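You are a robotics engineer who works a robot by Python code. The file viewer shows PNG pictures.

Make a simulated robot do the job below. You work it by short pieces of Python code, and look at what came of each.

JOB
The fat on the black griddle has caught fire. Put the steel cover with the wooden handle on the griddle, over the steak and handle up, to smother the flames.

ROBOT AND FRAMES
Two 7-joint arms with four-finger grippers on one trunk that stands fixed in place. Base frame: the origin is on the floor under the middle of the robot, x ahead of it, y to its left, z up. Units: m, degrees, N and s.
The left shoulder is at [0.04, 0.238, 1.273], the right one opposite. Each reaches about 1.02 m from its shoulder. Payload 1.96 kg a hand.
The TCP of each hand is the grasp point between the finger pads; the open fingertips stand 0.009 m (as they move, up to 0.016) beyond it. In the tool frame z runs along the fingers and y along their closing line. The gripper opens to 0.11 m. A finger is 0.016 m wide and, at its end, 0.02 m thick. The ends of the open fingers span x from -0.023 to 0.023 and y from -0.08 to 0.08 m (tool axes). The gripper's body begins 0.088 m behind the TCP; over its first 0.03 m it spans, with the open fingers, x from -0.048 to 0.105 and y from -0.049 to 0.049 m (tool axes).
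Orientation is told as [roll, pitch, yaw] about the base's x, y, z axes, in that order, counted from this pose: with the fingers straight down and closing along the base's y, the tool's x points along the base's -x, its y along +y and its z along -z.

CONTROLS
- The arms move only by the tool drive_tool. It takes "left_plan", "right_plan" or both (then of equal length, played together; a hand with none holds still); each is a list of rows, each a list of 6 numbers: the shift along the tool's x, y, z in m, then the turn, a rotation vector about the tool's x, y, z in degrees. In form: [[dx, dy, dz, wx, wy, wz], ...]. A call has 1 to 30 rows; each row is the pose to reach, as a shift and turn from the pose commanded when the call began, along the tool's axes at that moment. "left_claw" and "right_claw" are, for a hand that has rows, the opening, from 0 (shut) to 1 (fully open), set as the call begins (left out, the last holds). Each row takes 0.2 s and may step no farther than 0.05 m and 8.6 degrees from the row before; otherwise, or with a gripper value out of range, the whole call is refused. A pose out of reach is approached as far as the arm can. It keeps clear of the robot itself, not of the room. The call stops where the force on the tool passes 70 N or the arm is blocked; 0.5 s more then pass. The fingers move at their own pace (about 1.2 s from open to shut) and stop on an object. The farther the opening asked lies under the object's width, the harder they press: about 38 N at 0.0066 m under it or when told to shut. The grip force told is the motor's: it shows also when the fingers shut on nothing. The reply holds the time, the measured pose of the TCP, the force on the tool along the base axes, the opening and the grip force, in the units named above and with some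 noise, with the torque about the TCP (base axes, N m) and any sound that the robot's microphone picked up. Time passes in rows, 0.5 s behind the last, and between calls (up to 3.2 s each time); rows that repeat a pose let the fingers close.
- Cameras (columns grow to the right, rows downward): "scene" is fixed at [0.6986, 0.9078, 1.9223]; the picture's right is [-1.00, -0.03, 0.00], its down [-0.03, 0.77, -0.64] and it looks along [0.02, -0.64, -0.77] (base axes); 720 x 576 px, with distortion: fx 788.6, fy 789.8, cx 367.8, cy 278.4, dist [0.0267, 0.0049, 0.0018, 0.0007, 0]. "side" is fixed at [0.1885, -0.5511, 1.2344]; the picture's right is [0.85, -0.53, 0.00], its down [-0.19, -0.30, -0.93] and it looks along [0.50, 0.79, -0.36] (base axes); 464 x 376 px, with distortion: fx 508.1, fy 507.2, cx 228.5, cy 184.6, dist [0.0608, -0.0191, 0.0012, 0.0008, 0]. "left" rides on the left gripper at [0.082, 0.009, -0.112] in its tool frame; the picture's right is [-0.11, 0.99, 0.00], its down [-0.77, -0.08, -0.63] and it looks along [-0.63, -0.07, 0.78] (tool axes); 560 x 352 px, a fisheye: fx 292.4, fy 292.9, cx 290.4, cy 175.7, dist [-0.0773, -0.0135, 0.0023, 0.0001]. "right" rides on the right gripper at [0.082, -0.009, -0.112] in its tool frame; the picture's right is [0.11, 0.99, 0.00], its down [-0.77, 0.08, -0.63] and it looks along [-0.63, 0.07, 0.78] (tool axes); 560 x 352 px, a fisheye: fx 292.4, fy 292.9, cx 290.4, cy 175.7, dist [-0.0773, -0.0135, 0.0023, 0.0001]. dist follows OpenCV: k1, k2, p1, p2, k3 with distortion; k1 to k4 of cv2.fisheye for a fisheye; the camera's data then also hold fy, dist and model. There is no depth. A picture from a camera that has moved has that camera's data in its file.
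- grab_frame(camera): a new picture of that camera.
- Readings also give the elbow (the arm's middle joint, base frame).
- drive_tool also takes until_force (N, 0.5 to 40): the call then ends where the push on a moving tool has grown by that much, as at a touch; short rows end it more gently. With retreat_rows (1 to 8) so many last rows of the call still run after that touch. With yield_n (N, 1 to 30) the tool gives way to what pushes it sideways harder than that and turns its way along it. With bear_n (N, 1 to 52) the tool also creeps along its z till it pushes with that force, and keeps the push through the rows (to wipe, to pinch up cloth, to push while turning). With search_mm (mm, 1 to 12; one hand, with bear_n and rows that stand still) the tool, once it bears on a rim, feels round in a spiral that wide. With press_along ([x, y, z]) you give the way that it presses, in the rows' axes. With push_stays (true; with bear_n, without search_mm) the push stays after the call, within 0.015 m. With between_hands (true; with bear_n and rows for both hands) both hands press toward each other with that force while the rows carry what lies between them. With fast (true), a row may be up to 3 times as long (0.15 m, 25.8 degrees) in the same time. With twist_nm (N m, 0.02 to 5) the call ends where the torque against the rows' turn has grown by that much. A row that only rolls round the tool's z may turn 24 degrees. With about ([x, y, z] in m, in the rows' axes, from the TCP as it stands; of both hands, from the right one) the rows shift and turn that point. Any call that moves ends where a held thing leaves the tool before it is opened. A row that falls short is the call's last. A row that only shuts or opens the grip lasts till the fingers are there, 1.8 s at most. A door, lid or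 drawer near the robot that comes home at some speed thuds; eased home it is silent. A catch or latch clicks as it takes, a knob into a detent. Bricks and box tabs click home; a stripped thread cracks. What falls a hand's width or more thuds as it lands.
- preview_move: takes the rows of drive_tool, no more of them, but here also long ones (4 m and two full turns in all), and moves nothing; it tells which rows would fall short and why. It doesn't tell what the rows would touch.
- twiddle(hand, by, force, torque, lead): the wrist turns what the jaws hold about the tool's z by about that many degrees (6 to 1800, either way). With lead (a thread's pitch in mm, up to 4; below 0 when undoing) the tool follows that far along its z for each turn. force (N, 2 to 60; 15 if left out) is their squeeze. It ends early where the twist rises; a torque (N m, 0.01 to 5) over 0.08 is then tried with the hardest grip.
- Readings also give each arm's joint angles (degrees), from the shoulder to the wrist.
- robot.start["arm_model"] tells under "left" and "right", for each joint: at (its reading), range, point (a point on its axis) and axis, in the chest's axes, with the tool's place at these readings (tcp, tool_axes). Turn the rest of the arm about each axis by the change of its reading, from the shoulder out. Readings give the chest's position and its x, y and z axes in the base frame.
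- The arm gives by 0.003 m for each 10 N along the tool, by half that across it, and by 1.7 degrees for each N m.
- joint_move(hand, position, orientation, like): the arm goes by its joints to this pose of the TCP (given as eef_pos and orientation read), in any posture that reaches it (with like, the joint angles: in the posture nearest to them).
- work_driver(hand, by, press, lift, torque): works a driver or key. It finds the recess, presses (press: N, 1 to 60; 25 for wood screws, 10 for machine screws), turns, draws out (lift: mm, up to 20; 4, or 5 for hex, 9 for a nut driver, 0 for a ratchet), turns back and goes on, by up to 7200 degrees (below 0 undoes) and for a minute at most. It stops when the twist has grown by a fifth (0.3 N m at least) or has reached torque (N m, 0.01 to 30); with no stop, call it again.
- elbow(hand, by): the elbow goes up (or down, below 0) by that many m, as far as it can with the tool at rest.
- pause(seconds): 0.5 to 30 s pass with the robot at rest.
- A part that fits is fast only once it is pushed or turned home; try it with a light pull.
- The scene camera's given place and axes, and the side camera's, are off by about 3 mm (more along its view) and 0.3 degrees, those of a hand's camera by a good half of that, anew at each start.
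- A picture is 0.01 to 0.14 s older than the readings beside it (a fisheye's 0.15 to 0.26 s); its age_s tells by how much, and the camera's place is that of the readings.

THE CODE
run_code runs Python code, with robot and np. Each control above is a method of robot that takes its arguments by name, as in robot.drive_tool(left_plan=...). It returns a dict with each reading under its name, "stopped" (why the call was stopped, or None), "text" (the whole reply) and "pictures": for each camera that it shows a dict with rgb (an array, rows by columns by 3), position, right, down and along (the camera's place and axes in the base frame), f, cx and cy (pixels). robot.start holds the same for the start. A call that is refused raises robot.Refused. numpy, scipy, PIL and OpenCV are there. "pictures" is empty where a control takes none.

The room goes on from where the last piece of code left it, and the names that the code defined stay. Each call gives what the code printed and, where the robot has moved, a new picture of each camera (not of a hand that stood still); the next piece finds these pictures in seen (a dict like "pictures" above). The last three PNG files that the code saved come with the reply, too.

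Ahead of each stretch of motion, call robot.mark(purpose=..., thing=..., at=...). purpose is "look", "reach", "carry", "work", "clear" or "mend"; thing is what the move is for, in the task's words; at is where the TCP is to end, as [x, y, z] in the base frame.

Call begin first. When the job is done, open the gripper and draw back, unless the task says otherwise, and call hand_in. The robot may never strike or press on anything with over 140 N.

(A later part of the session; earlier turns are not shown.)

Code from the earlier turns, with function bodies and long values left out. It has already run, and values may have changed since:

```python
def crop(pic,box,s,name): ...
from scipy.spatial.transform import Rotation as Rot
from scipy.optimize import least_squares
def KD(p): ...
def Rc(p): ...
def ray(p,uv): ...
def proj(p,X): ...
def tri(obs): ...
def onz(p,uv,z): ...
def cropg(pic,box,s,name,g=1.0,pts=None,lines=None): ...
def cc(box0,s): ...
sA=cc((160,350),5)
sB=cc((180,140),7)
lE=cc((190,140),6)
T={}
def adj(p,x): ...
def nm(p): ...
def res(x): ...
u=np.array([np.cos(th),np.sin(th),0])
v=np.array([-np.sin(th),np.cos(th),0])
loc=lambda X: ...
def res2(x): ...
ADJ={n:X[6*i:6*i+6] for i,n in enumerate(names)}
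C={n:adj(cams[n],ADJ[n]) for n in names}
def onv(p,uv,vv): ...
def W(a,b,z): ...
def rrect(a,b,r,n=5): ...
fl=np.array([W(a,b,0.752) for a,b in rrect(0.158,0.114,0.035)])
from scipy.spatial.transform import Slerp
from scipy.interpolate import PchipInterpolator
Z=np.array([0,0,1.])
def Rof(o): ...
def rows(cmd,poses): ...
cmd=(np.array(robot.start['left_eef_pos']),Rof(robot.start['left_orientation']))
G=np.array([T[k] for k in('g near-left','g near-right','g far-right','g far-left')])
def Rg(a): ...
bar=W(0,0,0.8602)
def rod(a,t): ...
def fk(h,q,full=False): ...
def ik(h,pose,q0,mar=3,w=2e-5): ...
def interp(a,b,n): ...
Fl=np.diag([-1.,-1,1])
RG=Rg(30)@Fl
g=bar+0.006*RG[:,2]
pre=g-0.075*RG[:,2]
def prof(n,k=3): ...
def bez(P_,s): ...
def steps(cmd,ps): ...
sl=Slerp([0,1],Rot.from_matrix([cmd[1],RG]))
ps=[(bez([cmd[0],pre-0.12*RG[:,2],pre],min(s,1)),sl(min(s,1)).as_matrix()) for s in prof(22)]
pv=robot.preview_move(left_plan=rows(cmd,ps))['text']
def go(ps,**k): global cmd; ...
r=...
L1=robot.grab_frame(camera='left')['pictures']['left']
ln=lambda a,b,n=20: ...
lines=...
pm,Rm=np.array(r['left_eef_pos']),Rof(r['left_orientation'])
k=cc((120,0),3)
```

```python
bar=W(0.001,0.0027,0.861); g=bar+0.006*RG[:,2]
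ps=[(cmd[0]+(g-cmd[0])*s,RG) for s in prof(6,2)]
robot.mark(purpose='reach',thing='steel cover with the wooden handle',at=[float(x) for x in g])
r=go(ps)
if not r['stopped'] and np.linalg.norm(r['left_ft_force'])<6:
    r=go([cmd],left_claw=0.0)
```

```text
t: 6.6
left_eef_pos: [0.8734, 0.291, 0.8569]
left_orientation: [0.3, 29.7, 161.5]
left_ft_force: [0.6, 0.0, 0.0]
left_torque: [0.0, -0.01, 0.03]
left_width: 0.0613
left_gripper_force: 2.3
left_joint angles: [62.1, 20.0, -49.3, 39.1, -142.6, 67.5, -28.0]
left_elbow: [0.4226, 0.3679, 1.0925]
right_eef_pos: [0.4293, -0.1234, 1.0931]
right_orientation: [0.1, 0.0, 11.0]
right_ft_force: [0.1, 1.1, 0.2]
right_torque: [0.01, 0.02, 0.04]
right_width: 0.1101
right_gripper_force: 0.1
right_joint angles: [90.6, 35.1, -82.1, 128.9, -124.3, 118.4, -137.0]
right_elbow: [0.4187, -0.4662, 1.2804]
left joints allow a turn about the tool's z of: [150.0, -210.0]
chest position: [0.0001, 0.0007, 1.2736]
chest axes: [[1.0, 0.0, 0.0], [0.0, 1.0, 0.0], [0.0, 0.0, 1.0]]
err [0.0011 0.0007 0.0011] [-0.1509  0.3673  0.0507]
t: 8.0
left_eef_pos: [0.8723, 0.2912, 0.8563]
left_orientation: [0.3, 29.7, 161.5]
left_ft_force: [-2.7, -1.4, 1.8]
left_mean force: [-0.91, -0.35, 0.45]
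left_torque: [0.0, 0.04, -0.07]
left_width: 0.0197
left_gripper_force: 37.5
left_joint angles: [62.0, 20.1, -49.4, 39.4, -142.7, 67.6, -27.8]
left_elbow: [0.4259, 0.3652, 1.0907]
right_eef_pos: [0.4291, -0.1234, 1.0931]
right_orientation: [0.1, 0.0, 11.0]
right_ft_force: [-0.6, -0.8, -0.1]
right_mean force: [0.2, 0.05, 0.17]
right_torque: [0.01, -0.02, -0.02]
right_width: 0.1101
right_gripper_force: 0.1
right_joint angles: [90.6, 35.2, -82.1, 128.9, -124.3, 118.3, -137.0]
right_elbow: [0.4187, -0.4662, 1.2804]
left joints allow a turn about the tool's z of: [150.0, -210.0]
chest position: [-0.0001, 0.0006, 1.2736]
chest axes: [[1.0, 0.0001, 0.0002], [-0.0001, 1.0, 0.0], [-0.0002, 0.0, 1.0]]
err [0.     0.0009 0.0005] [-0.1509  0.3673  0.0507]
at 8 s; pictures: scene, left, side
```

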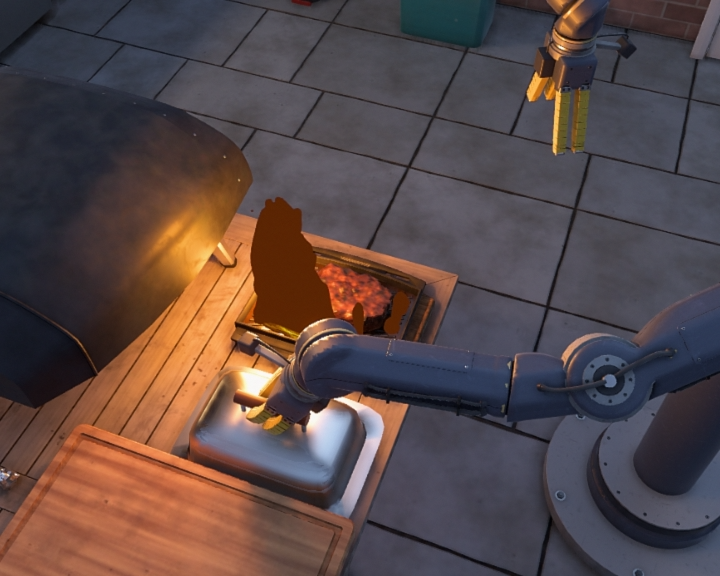

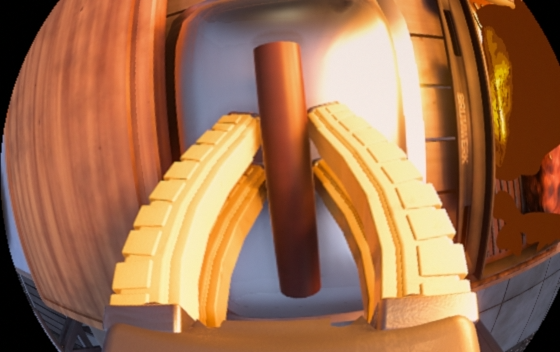

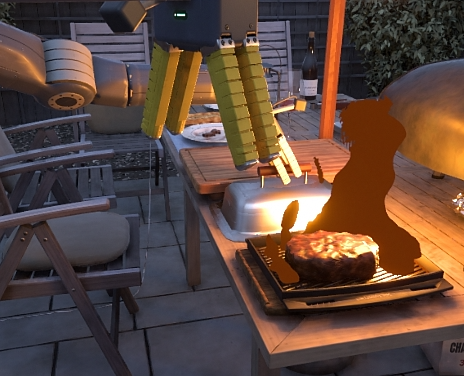

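```python
L2=seen['left']; 
cropg(adj(seen['side'],ADJ['side']),(240,140,340,215),11,'a.png',0.8)
cropg(L2,(120,0,560,320),3,'b.png',0.8,lines=lines)
gR=RG.copy(); g0=cmd[0].copy()
piv=W(0,0.119,0.748)
# key frames: shift of the board-side flange edge (dv,dz) and tilt
key=np.array([[0,0,0,0],[2,-0.004,0.007,2.5],[4,-0.012,0.010,7.5],[6,-0.027,0.014,10],[8,-0.043,0.032,10],[10,-0.058,0.078,8],[12,-0.095,0.118,4],[15,-0.19,0.125,0.5],[18,-0.256,0.112,0],[20,-0.2675,0.098,0]])
fI=PchipInterpolator(key[:,0],key[:,1:])
def tf(t):
    dv,dz,a=fI(t); Q=Rot.from_rotvec(-np.radians(a)*u).as_matrix()
    du=0.014*np.clip((t-8)/12,0,1)
    return Q,lambda X:piv+Q@(X-piv)+dv*v+dz*Z+du*u
ps=[]
for t in range(1,21):
    Q,f=tf(t); ps.append((f(g0),Q@gR))
    print(t,'boardside',loc(f(piv))[1:],'dome',loc(f(W(0,0.088,0.79)))[1:],'griddleside',loc(f(W(0,-0.116,0.748)))[1:],'tcp',loc(f(g0)))
print(steps(cmd,ps)); print(robot.preview_move(left_plan=rows(cmd,ps))['text'])
```

```text
1 boardside [0.1174 0.7521] dome [0.0871 0.7946] griddleside [-0.1175  0.7562] tcp [0.004  0.003  0.8619]
2 boardside [0.115 0.755] dome [0.0859 0.7983] griddleside [-0.1198  0.7653] tcp [0.004  0.0035 0.8678]
3 boardside [0.1116 0.7566] dome [0.0844 0.8011] griddleside [-0.1225  0.7771] tcp [0.004  0.0052 0.8741]
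4 boardside [0.107 0.758] dome [0.0817 0.8037] griddleside [-0.126   0.7887] tcp [0.004  0.0058 0.8801]
5 boardside [0.1001 0.7596] dome [0.0762 0.806 ] griddleside [-0.1319  0.797 ] tcp [0.004  0.0025 0.8846]
6 boardside [0.092 0.762] dome [0.0688 0.8087] griddleside [-0.1394  0.8028] tcp [ 0.004  -0.0038  0.8884]
7 boardside [0.084  0.7686] dome [0.0608 0.8153] griddleside [-0.1474  0.8094] tcp [ 0.004  -0.0118  0.8949]
8 boardside [0.076 0.78 ] dome [0.0528 0.8267] griddleside [-0.1554  0.8208] tcp [ 0.004  -0.0198  0.9064]
9 boardside [0.0692 0.8009] dome [0.0455 0.8474] griddleside [-0.1627  0.839 ] tcp [ 0.0052 -0.028   0.9261]
10 boardside [0.061 0.826] dome [0.0361 0.8719] griddleside [-0.1717  0.8587] tcp [ 0.0063 -0.0392  0.9489]
11 boardside [0.0456 0.8502] dome [0.0192 0.8953] griddleside [-0.1881  0.875 ] tcp [ 0.0075 -0.0587  0.9697]
12 boardside [0.024 0.866] dome [-0.004   0.9101] griddleside [-0.2104  0.8824] tcp [ 0.0087 -0.0845  0.9817]
13 boardside [-0.0051  0.8698] dome [-0.0342  0.9131] griddleside [-0.2398  0.88  ] tcp [ 0.0098 -0.1166  0.9825]
14 boardside [-0.0399  0.8722] dome [-0.07    0.9148] griddleside [-0.2749  0.8771] tcp [ 0.011  -0.1539  0.9824]
15 boardside [-0.071  0.873] dome [-0.1016  0.9153] griddleside [-0.306   0.8751] tcp [ 0.0122 -0.1864  0.9818]
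16 boardside [-0.0977  0.8708] dome [-0.1285  0.913 ] griddleside [-0.3327  0.8718] tcp [ 0.0133 -0.2135  0.9791]
17 boardside [-0.1218  0.8658] dome [-0.1527  0.9078] griddleside [-0.3568  0.8661] tcp [ 0.0145 -0.2379  0.9737]
18 boardside [-0.137  0.86 ] dome [-0.168  0.902] griddleside [-0.372  0.86 ] tcp [ 0.0157 -0.2533  0.9678]
19 boardside [-0.1449  0.8537] dome [-0.1759  0.8957] griddleside [-0.3799  0.8537] tcp [ 0.0168 -0.2612  0.9615]
20 boardside [-0.1485  0.846 ] dome [-0.1795  0.888 ] griddleside [-0.3835  0.846 ] tcp [ 0.018  -0.2648  0.9538]
(np.float64(0.03739336776306626), np.float64(2.5000000000000013))
every row is in reach
at 8 s; pictures: scene, side, a.png, b.png
```

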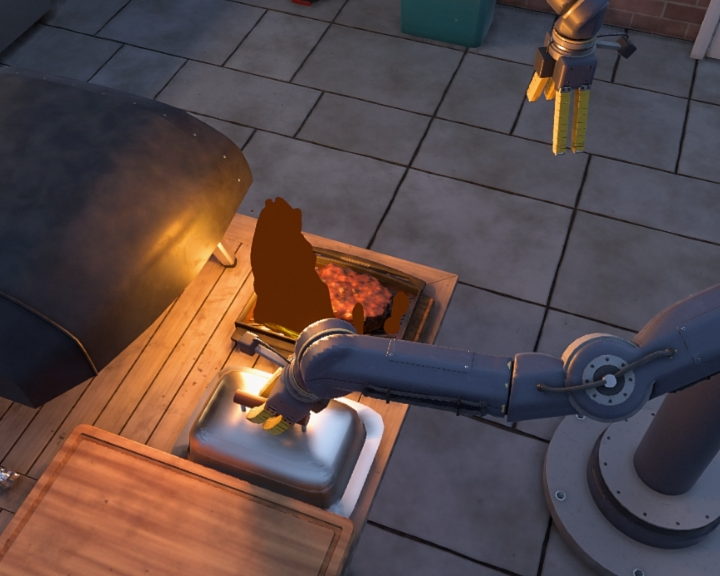

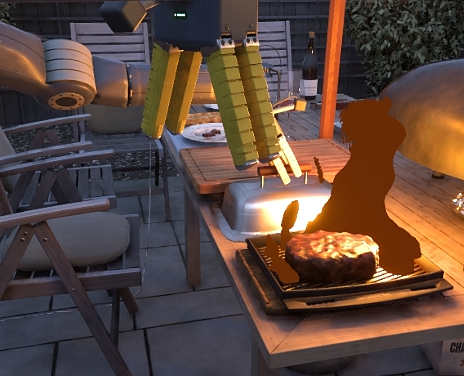

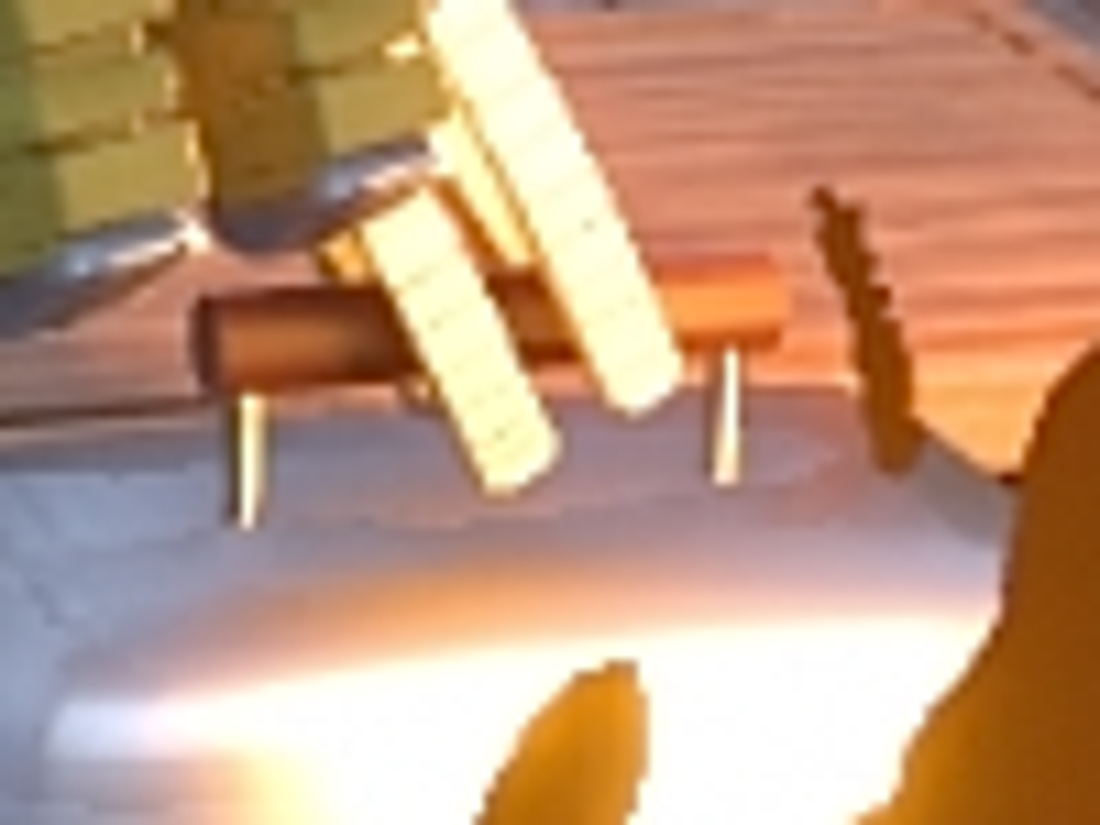

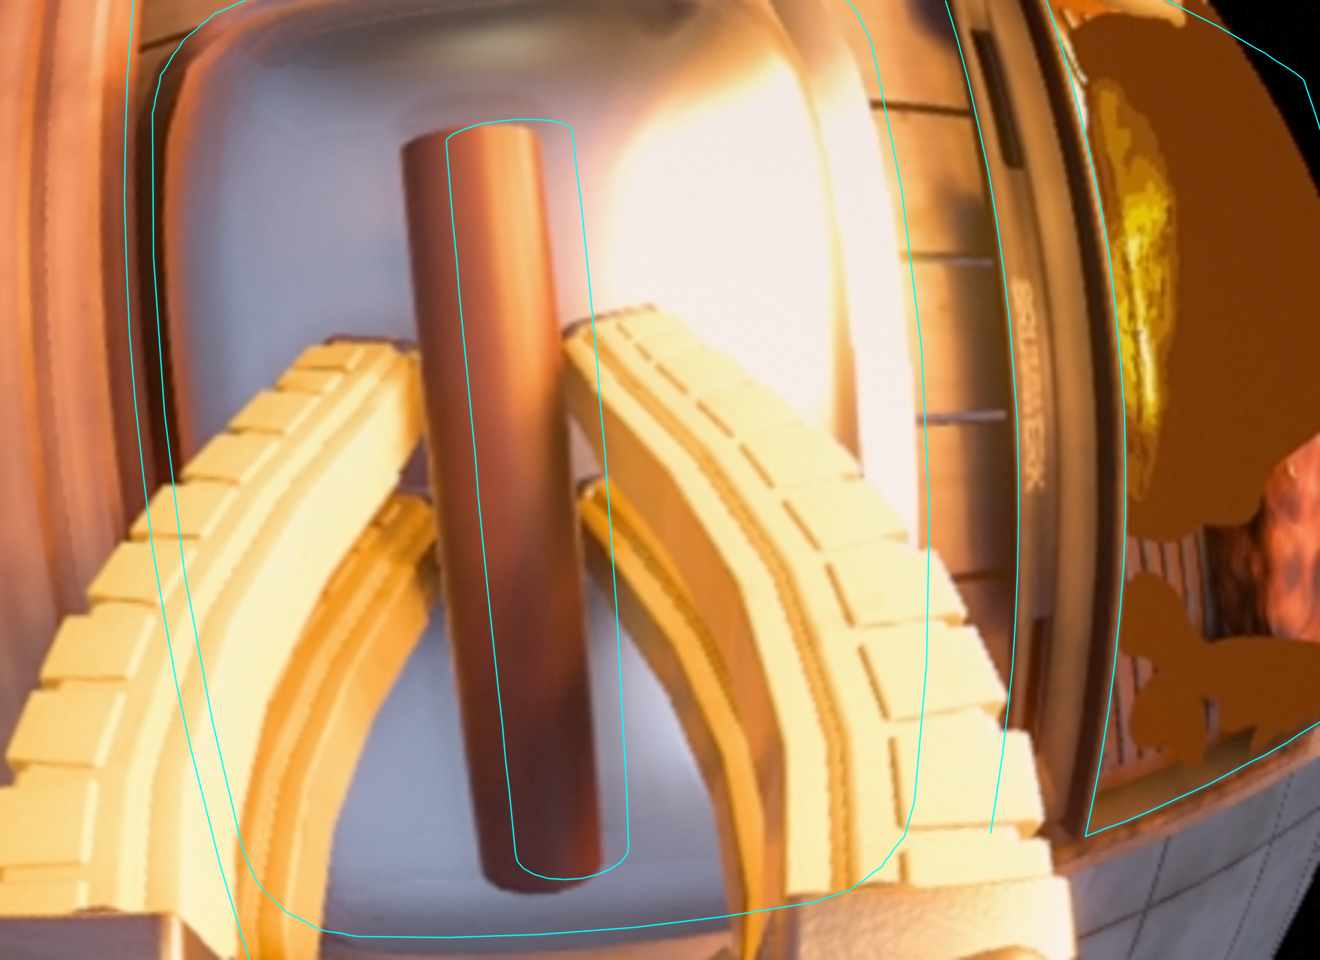

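```python
goal=g0+0.014*u-0.2675*v+(0.7866-0.747)*Z
robot.mark(purpose='carry',thing='steel cover with the wooden handle',at=[float(x) for x in goal])
allps=ps
r=go(allps[:5])
def showcover(pics,Q,f,extra=[]):
    o=np.array([f(W(a,b+0.002,0.749)) for a,b in rrect(0.158,0.116,0.04)])
    cropg(adj(pics['scene'],ADJ['scene']),(160,220,460,540),4,'a.png',0.8,lines=[o]+extra)
    cropg(adj(pics['side'],ADJ['side']),(180,100,464,330),4,'b.png',0.7,lines=[o]+extra)
    cropg(pics['left'],(60,0,560,340),3,'c.png',0.8,lines=[o]+extra)
pics={c:robot.grab_frame(camera=c)['pictures'][c] for c in('scene','side','left')}
showcover(pics,*tf(5))
```

```text
t: 9.3
left_eef_pos: [0.872, 0.2906, 0.8841]
left_orientation: [10.3, 29.5, 166.5]
left_ft_force: [0.3, 0.2, -5.1]
left_torque: [0.1, 0.0, -0.01]
left_width: 0.0192
left_gripper_force: 38.0
left_joint angles: [64.2, 20.6, -46.3, 36.1, -135.1, 72.0, -33.7]
left_elbow: [0.4298, 0.3699, 1.1116]
right_eef_pos: [0.4296, -0.1235, 1.0929]
right_orientation: [0.1, 0.0, 11.0]
right_ft_force: [0.0, -0.1, -1.1]
right_torque: [-0.02, 0.02, -0.06]
right_width: 0.1101
right_gripper_force: 0.0
right_joint angles: [90.6, 35.2, -82.1, 128.9, -124.3, 118.3, -137.0]
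right_elbow: [0.4187, -0.4662, 1.2804]
left joints allow a turn about the tool's z of: [140.0, -210.0]
chest position: [0.0004, 0.0006, 1.2736]
chest axes: [[1.0, -0.0001, -0.0003], [0.0001, 1.0, 0.0001], [0.0003, -0.0001, 1.0]]
err [-0.0002  0.0005 -0.0005] [0.234  0.0246 0.0707]
at 9 s; pictures: scene, left, side, a.png, b.png, c.png
```

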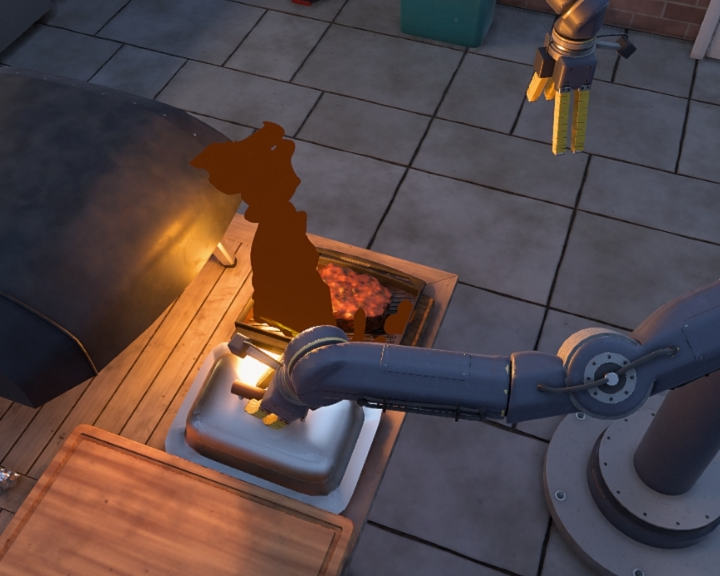

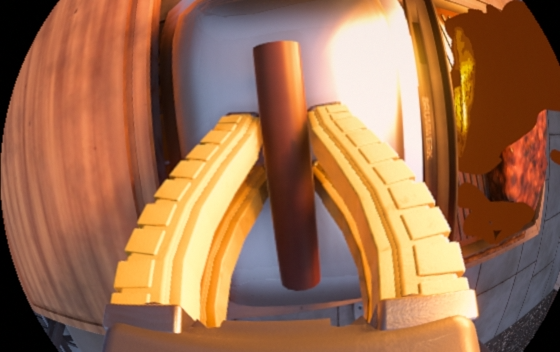

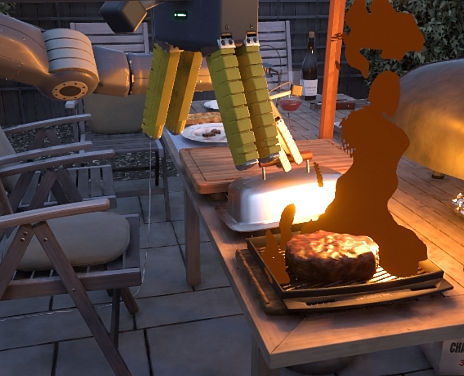

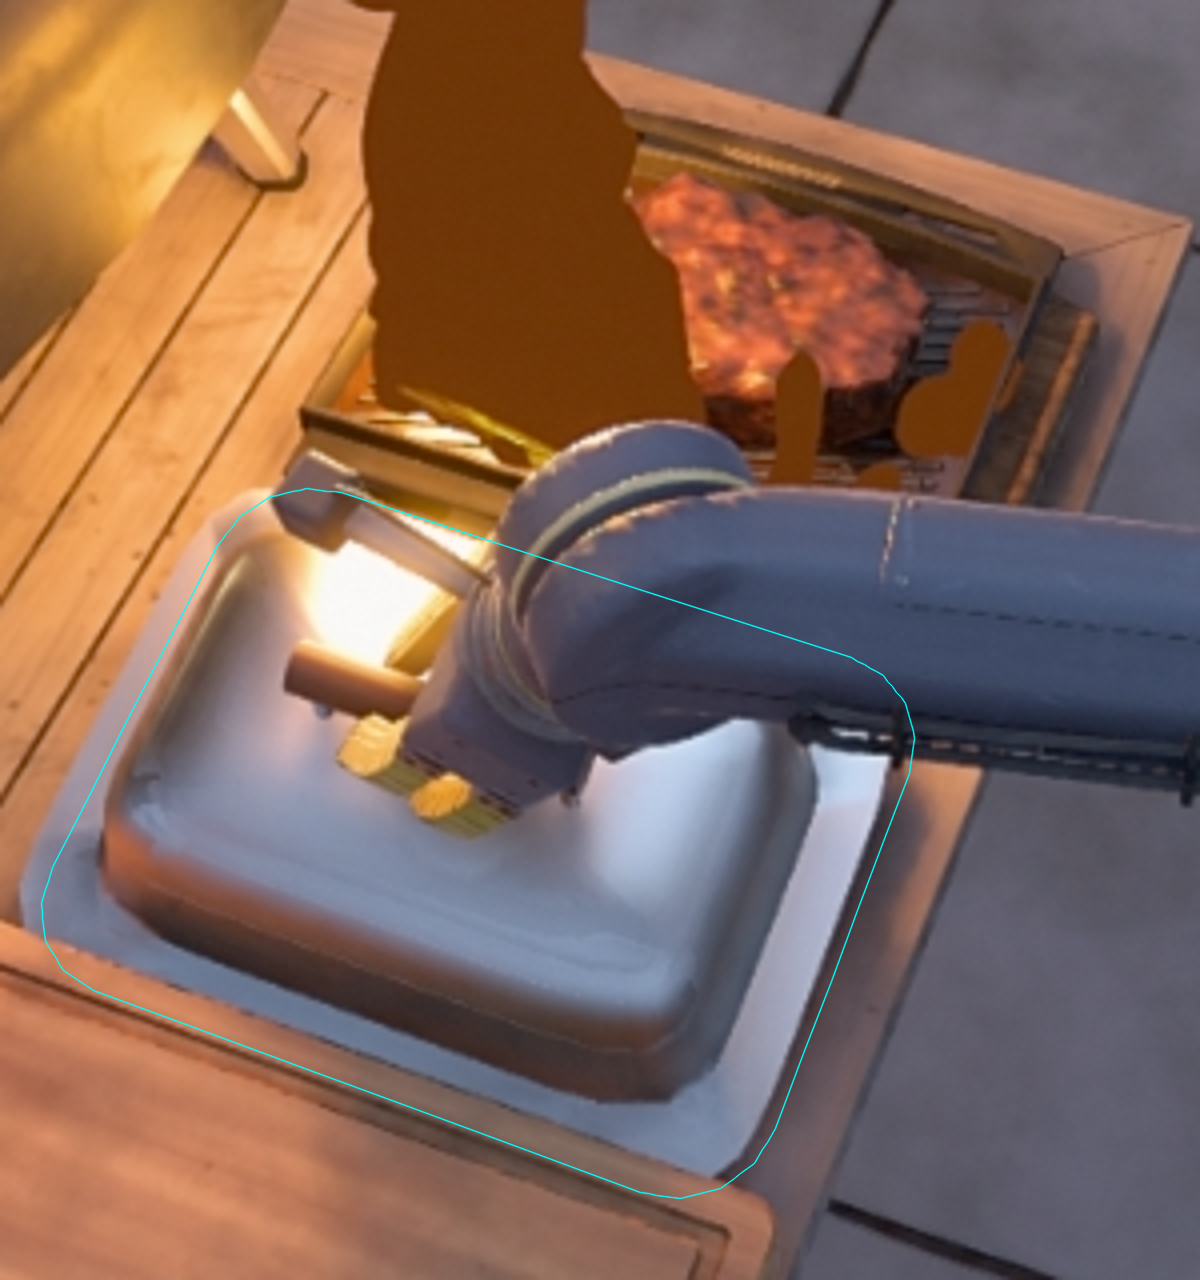

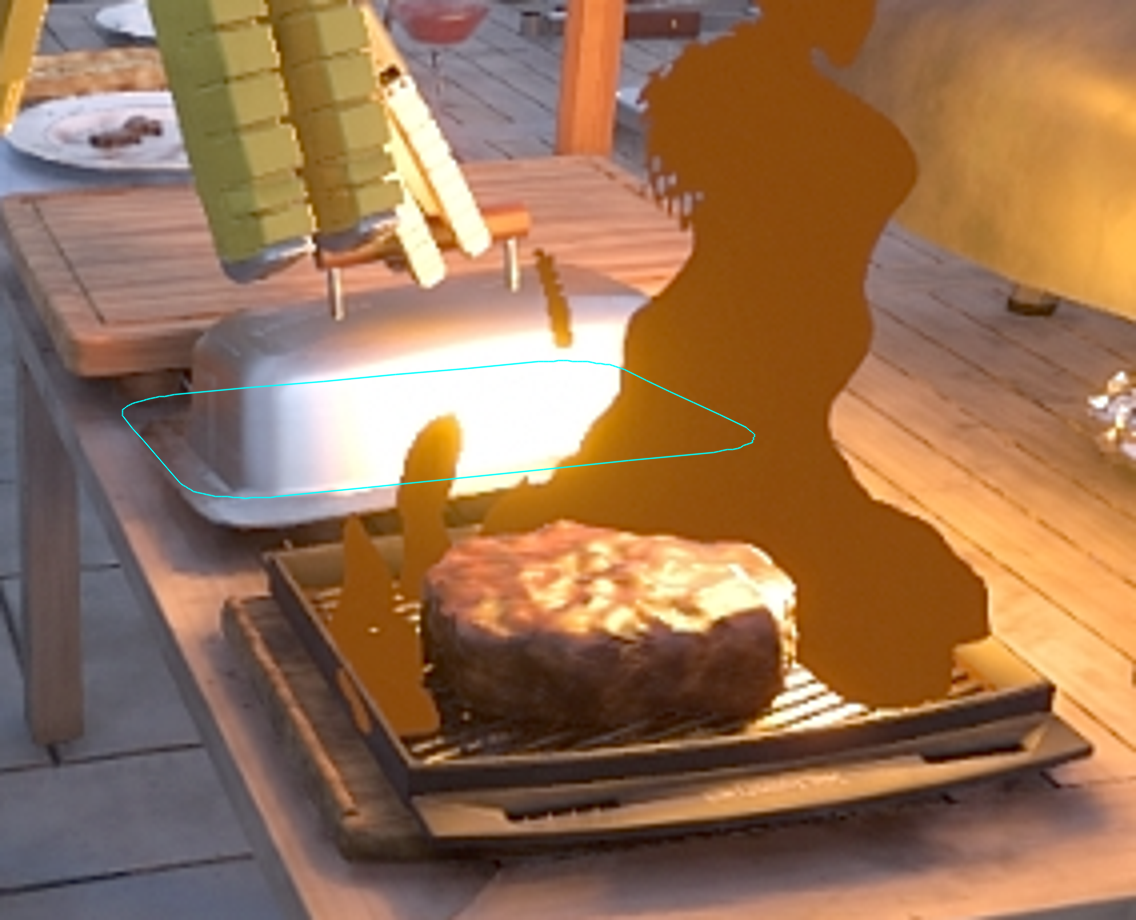

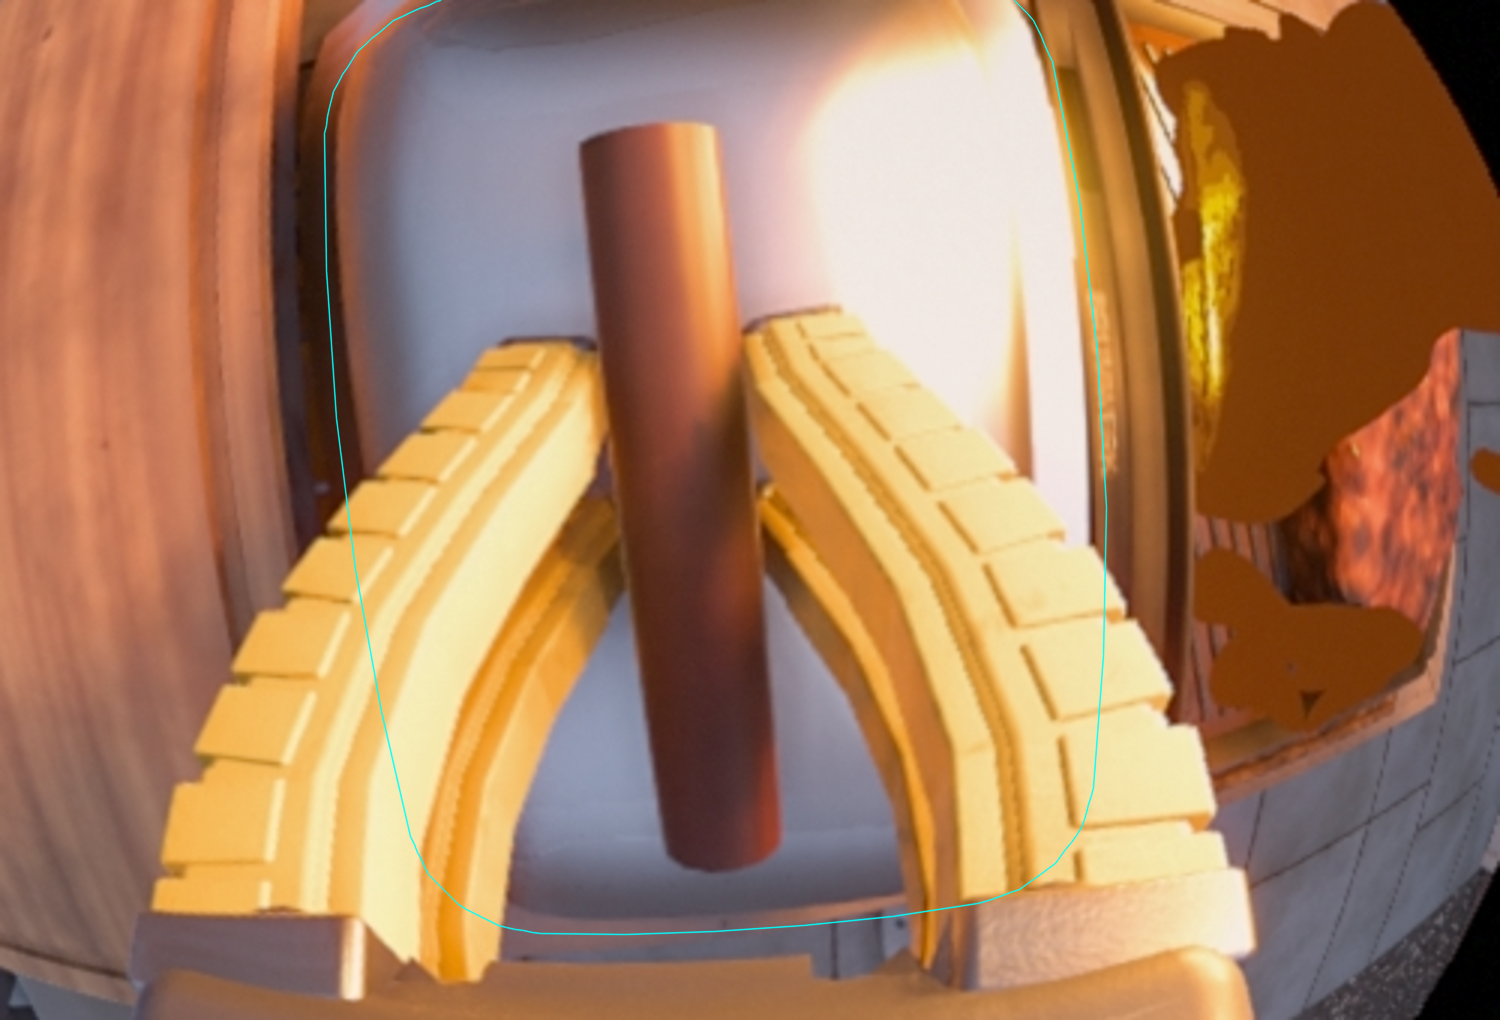

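```python
init=[('scene',sA,[(950,835),(1030,645),(1110,440),(1122,385),(1108,328),(1060,290),(1000,265),(720,170),(440,85),(380,78),(330,85),(295,115),(190,280),(55,510)]),('left',lE,[(400,102),(330,110),(290,155),(225,295),(148,530),(150,590),(210,620),(600,160),(800,230),(870,272)]),('side',sB,[(210,470),(250,580),(295,660),(340,700),(410,713)])]
for n,f,l in init: print(n,np.array([loc(onz(C[n],f(*p),0.748))[:2] for p in l]).round(3).tolist())
pics5=pics
cropg(adj(pics['scene'],ADJ['scene']),(155,330,395,530),5,'a.png',0.8)
cropg(adj(pics['side'],ADJ['side']),(190,140,350,255),7,'b.png',0.8)
```

```text
scene [[-0.158, 0.077], [-0.159, 0.01], [-0.158, -0.068], [-0.155, -0.088], [-0.143, -0.107], [-0.123, -0.115], [-0.1, -0.117], [0.005, -0.117], [0.111, -0.115], [0.133, -0.11], [0.148, -0.101], [0.154, -0.085], [0.156, -0.014], [0.156, 0.078]]
left [[-0.154, -0.086], [-0.141, -0.107], [-0.118, -0.114], [-0.045, -0.117], [0.102, -0.113], [0.143, -0.103], [0.152, -0.072], [-0.159, -0.015], [-0.159, 0.062], [-0.152, 0.095]]
side [[-0.155, 0.085], [-0.16, -0.005], [-0.158, -0.064], [-0.151, -0.093], [-0.133, -0.106]]
at 9 s; pictures: a.png, b.png
```

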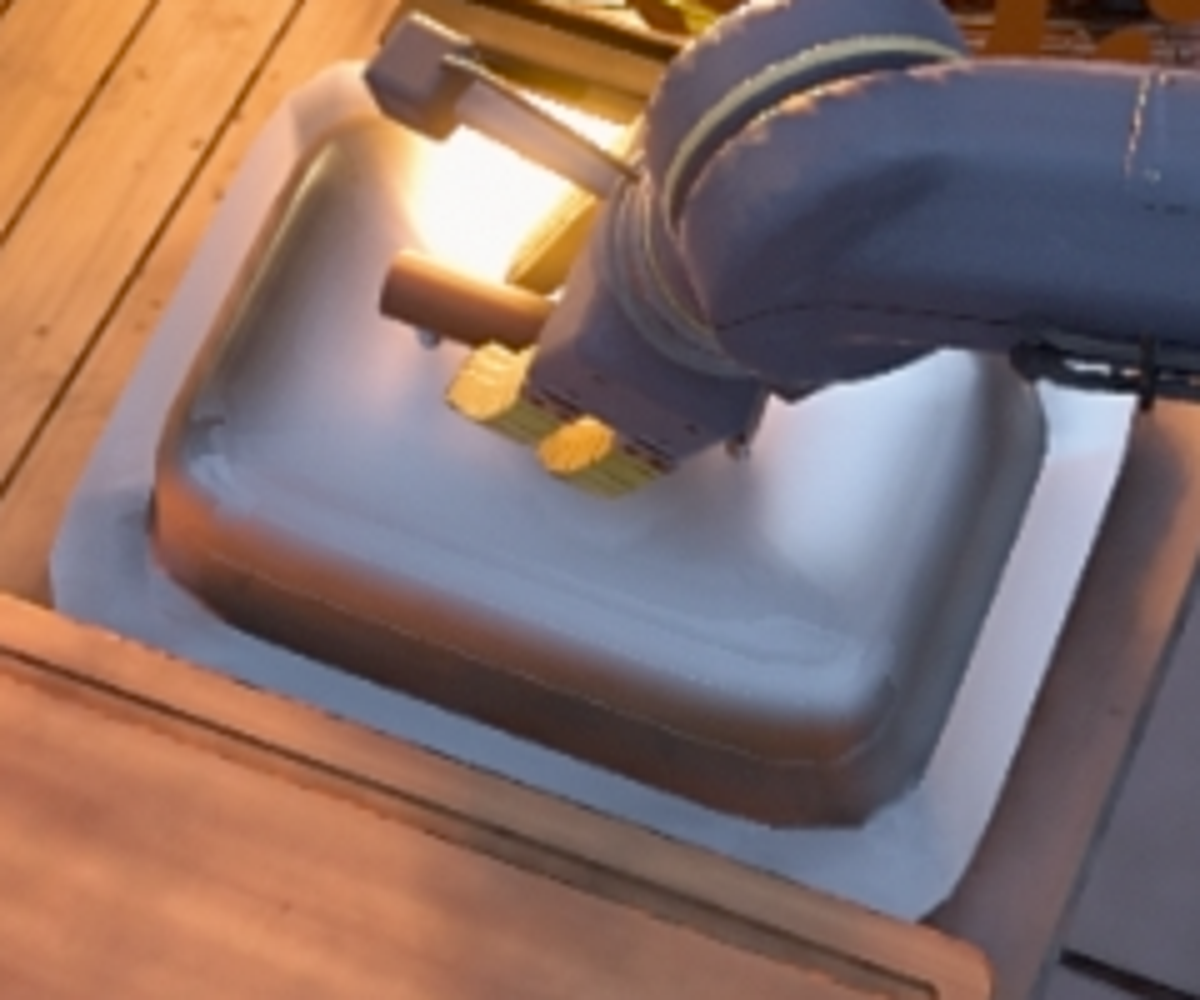

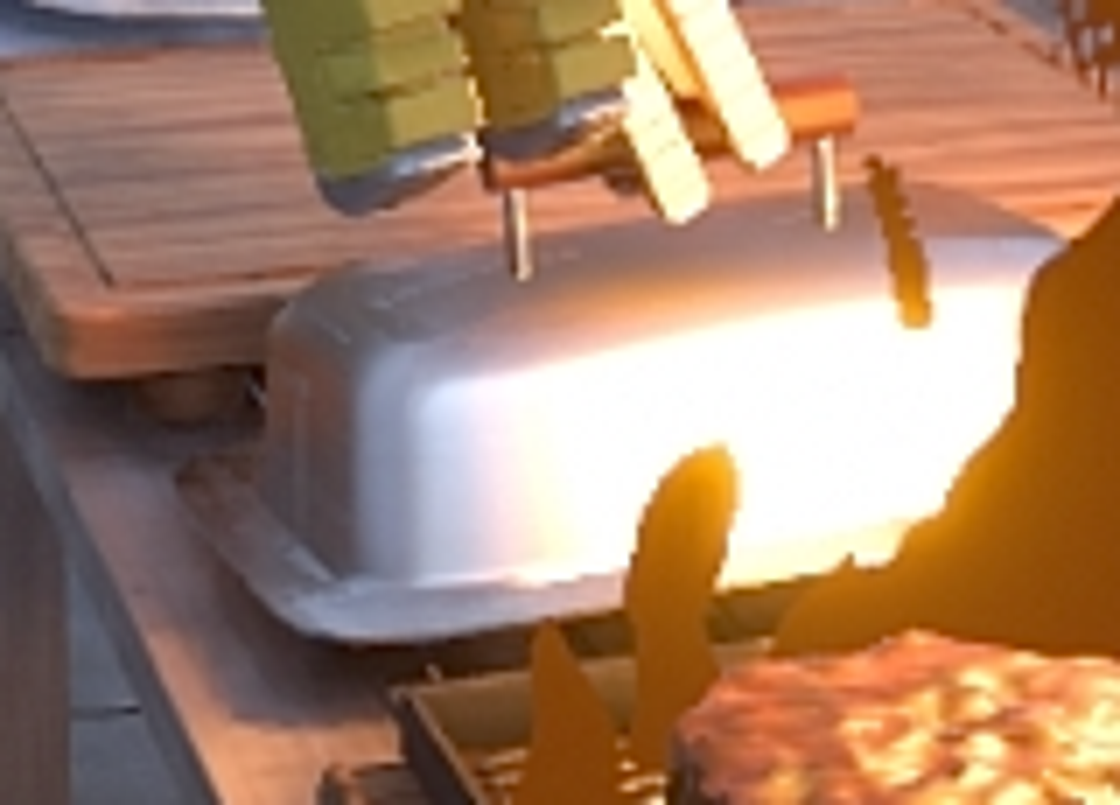

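```python
quad=np.array([(0.1585,0),(0.157,0.065),(0.153,0.087),(0.143,0.104),(0.123,0.112),(0.10,0.1145),(0,0.117)])
poly=np.r_[quad,quad[::-1][1:]*[-1,1],quad[1:]*[-1,-1],quad[::-1][1:]*[1,-1]]
OUT=np.concatenate([np.linspace(poly[i],poly[i+1],8,endpoint=False) for i in range(len(poly)-1)]+[poly[:1]])
OUT=np.c_[OUT,np.full(len(OUT),0.001)]
B=np.c_[u,v,Z]; c0=W(-0.0005,0,0.747)
feat={k:B.T@(T[k]-c0) for k in('post near','post far','handle near','handle far')}
def dseg(U,p):
    a,b=U[:-1],U[1:]; t=np.clip(((p-a)*(b-a)).sum(1)/((b-a)**2).sum(1),0,1); q=a+t[:,None]*(b-a); dd=np.linalg.norm(q-p,axis=1); i=dd.argmin()
    e=(b-a)[i]; w=p-q[i]; return dd[i]*np.sign(e[0]*w[1]-e[1]*w[0])
def fitcover(edges,points,c,Q):
    def pose(x): return c+x[:3],Rot.from_rotvec(x[3:]).as_matrix()@Q@B
    def f(x):
        p,R_=pose(x); o=[]
        for cam,l in edges:
            U=proj(cam,p+OUT@R_.T); o+=[dseg(U,np.array(q)) for q in l]
        for cam,k,uv in points: o+=list(proj(cam,p+R_@feat[k])[0]-uv)
        return np.array(o)
    s=least_squares(f,np.zeros(6),x_scale=0.01,loss='soft_l1',diff_step=None)
    p,R_=pose(s.x); print('res',s.fun.round(1)); print('centre',loc(p),'rot uvz',Rot.from_matrix(B.T@R_).as_rotvec(degrees=True))
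    return p,R_
S5=adj(pics5['scene'],ADJ['scene']); D5=adj(pics5['side'],ADJ['side']); a_=cc((155,330),5); b_=cc((190,140),7)
Q,f=tf(5)
pc,Rcv=fitcover([(S5,[a_(*p) for p in [(345,62),(290,95),(250,148),(160,325),(72,498),(50,560),(55,600),(925,915),(955,885),(985,825),(1065,630),(1125,450)]]),(D5,[b_(*p) for p in [(176,480),(215,552),(285,626),(350,643),(430,640),(600,612),(780,583)]])],
 [(S5,'post far',a_(430,339)),(S5,'post near',a_(738,450)),(D5,'post near',b_(522,277)),(D5,'post far',b_(828,228)),(S5,'handle far',a_(392,283))],f(c0),Q)
print('planned',loc(f(c0)),fI(5))
for a,b in [(-.14,.106),(-.1,.115),(0,.117),(.1,.115),(.14,.106),(-.14,-.106),(-.1,-.115),(0,-.117),(.1,-.115)]: print(a,b,loc(pc+Rcv@[a,b,0]))
```

```text
res [ 0.7  0.8  0.7 -0.5  0.2  0.8  0.3  0.7  0.9  0.2  0.8  0.7  0.4  0.3  0.5 -0.3 -0.2  0.   0.7  0.2 -0.3  0.5  0.2 -0.4  0.   0.  -0.8  0.5  0.4]
centre [ 0.0089 -0.0142  0.7736] rot uvz [-7.9231 -5.0375  0.8763]
planned [-0.0005 -0.0175  0.7776] [-0.0189  0.0116  9.1667]
-0.14 0.106 [-0.1315  0.0878  0.7468]
-0.1 0.115 [-0.0918  0.0976  0.749 ]
0 0.117 [0.0078 0.1017 0.7574]
0.1 0.115 [0.1074 0.1018 0.7663]
0.14 0.106 [0.1474 0.0938 0.771 ]
-0.14 -0.106 [-0.1296 -0.1222  0.7761]
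-0.1 -0.115 [-0.0897 -0.1302  0.7808]
0 -0.117 [ 0.01   -0.1301  0.7898]
0.1 -0.115 [ 0.1095 -0.126   0.7981]
at 9 s; pictures: none, as the robot has not moved
```

```python
inh=(cmd[1].T@(pc-cmd[0]),cmd[1].T@Rcv)
l0=loc(cmd[0])
key=np.array([[0,*l0,9.167,0],[2,0.004,-0.009,0.891,10.5,1.0],[4,0.004,-0.022,0.912,10.5,3],[6,0.006,-0.042,0.958,8,5],[8,0.009,-0.088,0.988,4,5],[11,0.013,-0.19,0.988,0.5,5],[14,0.016,-0.255,0.974,0,5],[16,0.017,-0.265,0.962,0,5]])
fJ=PchipInterpolator(key[:,0],key[:,1:])
ps=[]
for t in range(1,17):
    a,b,z,ro,pi=fJ(t); p=W(a,b,z); R_=Rot.from_rotvec(-np.radians(ro)*u).as_matrix()@Rot.from_rotvec(np.radians(pi)*v).as_matrix()@gR
    ps.append((p,R_)); pp=p+R_@inh[0]; RR=R_@inh[1]
    print(t,[loc(pp+RR@[a,b,0])[1:].round(3).tolist() for a,b in[(-.14,.106),(.1,.115),(-.14,-.106),(-.1,-.115),(0,-.117)]])
print(loc(pp),Rot.from_matrix(B.T@RR).as_rotvec(degrees=True),steps(cmd,ps))
pv=robot.preview_move(left_plan=rows(cmd,ps))['text']; print(pv)
if 'every row' in pv and abs(Rot.from_matrix(B.T@RR).as_rotvec(degrees=True)[1])<1:
    r=go(ps)
    pics={c:robot.grab_frame(camera=c)['pictures'][c] for c in('scene','side','left')}
    S6=adj(pics['scene'],ADJ['scene']); D6=adj(pics['side'],ADJ['side'])
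    cropg(S6,(200,180,460,400),5,'a.png',0.7)
    cropg(D6,(214,120,464,330),5,'b.png',0.7)
```

```text
1 [[0.08, 0.748], [0.094, 0.766], [-0.129, 0.781], [-0.137, 0.786], [-0.137, 0.794]]
2 [[0.074, 0.754], [0.087, 0.769], [-0.136, 0.788], [-0.144, 0.792], [-0.144, 0.799]]
3 [[0.068, 0.764], [0.081, 0.775], [-0.141, 0.798], [-0.15, 0.802], [-0.15, 0.807]]
4 [[0.061, 0.779], [0.074, 0.786], [-0.148, 0.814], [-0.156, 0.816], [-0.157, 0.82]]
5 [[0.055, 0.806], [0.067, 0.808], [-0.154, 0.837], [-0.163, 0.839], [-0.164, 0.84]]
6 [[0.048, 0.834], [0.059, 0.833], [-0.163, 0.859], [-0.171, 0.86], [-0.173, 0.86]]
7 [[0.032, 0.857], [0.043, 0.856], [-0.179, 0.874], [-0.188, 0.875], [-0.189, 0.875]]
8 [[0.01, 0.871], [0.021, 0.871], [-0.202, 0.881], [-0.21, 0.881], [-0.211, 0.882]]
9 [[-0.019, 0.873], [-0.009, 0.873], [-0.231, 0.878], [-0.24, 0.878], [-0.241, 0.878]]
10 [[-0.054, 0.876], [-0.043, 0.876], [-0.266, 0.875], [-0.275, 0.876], [-0.276, 0.876]]
11 [[-0.085, 0.877], [-0.074, 0.877], [-0.297, 0.874], [-0.305, 0.874], [-0.307, 0.874]]
12 [[-0.111, 0.875], [-0.1, 0.876], [-0.323, 0.871], [-0.332, 0.871], [-0.333, 0.871]]
13 [[-0.135, 0.87], [-0.124, 0.87], [-0.346, 0.865], [-0.355, 0.865], [-0.356, 0.865]]
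14 [[-0.149, 0.864], [-0.138, 0.864], [-0.361, 0.859], [-0.369, 0.859], [-0.371, 0.859]]
15 [[-0.156, 0.858], [-0.145, 0.859], [-0.368, 0.854], [-0.376, 0.853], [-0.378, 0.854]]
16 [[-0.159, 0.852], [-0.148, 0.852], [-0.371, 0.847], [-0.379, 0.847], [-0.381, 0.847]]
[ 0.0121 -0.2638  0.8498] [ 1.2564 -0.0877  0.4161] (np.float64(0.037234261514397), np.float64(2.0096153846153872))
every row is in reach
t: 12.8
left_eef_pos: [0.7963, 0.0335, 0.9604]
left_orientation: [0.3, 25.0, 161.4]
left_ft_force: [0.0, 0.5, -5.2]
left_torque: [0.0, 0.03, 0.02]
left_width: 0.0192
left_gripper_force: 37.6
left_joint angles: [74.5, 13.7, -76.8, 66.4, -145.4, 84.3, 9.6]
left_elbow: [0.4644, 0.3134, 1.1627]
right_eef_pos: [0.4295, -0.1233, 1.093]
right_orientation: [0.1, 0.0, 11.0]
right_ft_force: [0.6, -0.2, 0.4]
right_torque: [-0.01, -0.01, 0.03]
right_width: 0.1101
right_gripper_force: 0.1
right_joint angles: [90.6, 35.2, -82.1, 128.9, -124.3, 118.3, -137.0]
right_elbow: [0.4187, -0.4662, 1.2804]
left joints allow a turn about the tool's z of: [200.0, -170.0]
chest position: [0.0003, 0.0008, 1.2736]
chest axes: [[1.0, 0.0001, -0.0002], [-0.0001, 1.0, -0.0001], [0.0002, 0.0001, 1.0]]
err [-0.0025  0.001  -0.0016] [-0.2576  0.0869 -0.0268]
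at 13 s; pictures: scene, left, side, a.png, b.png
```

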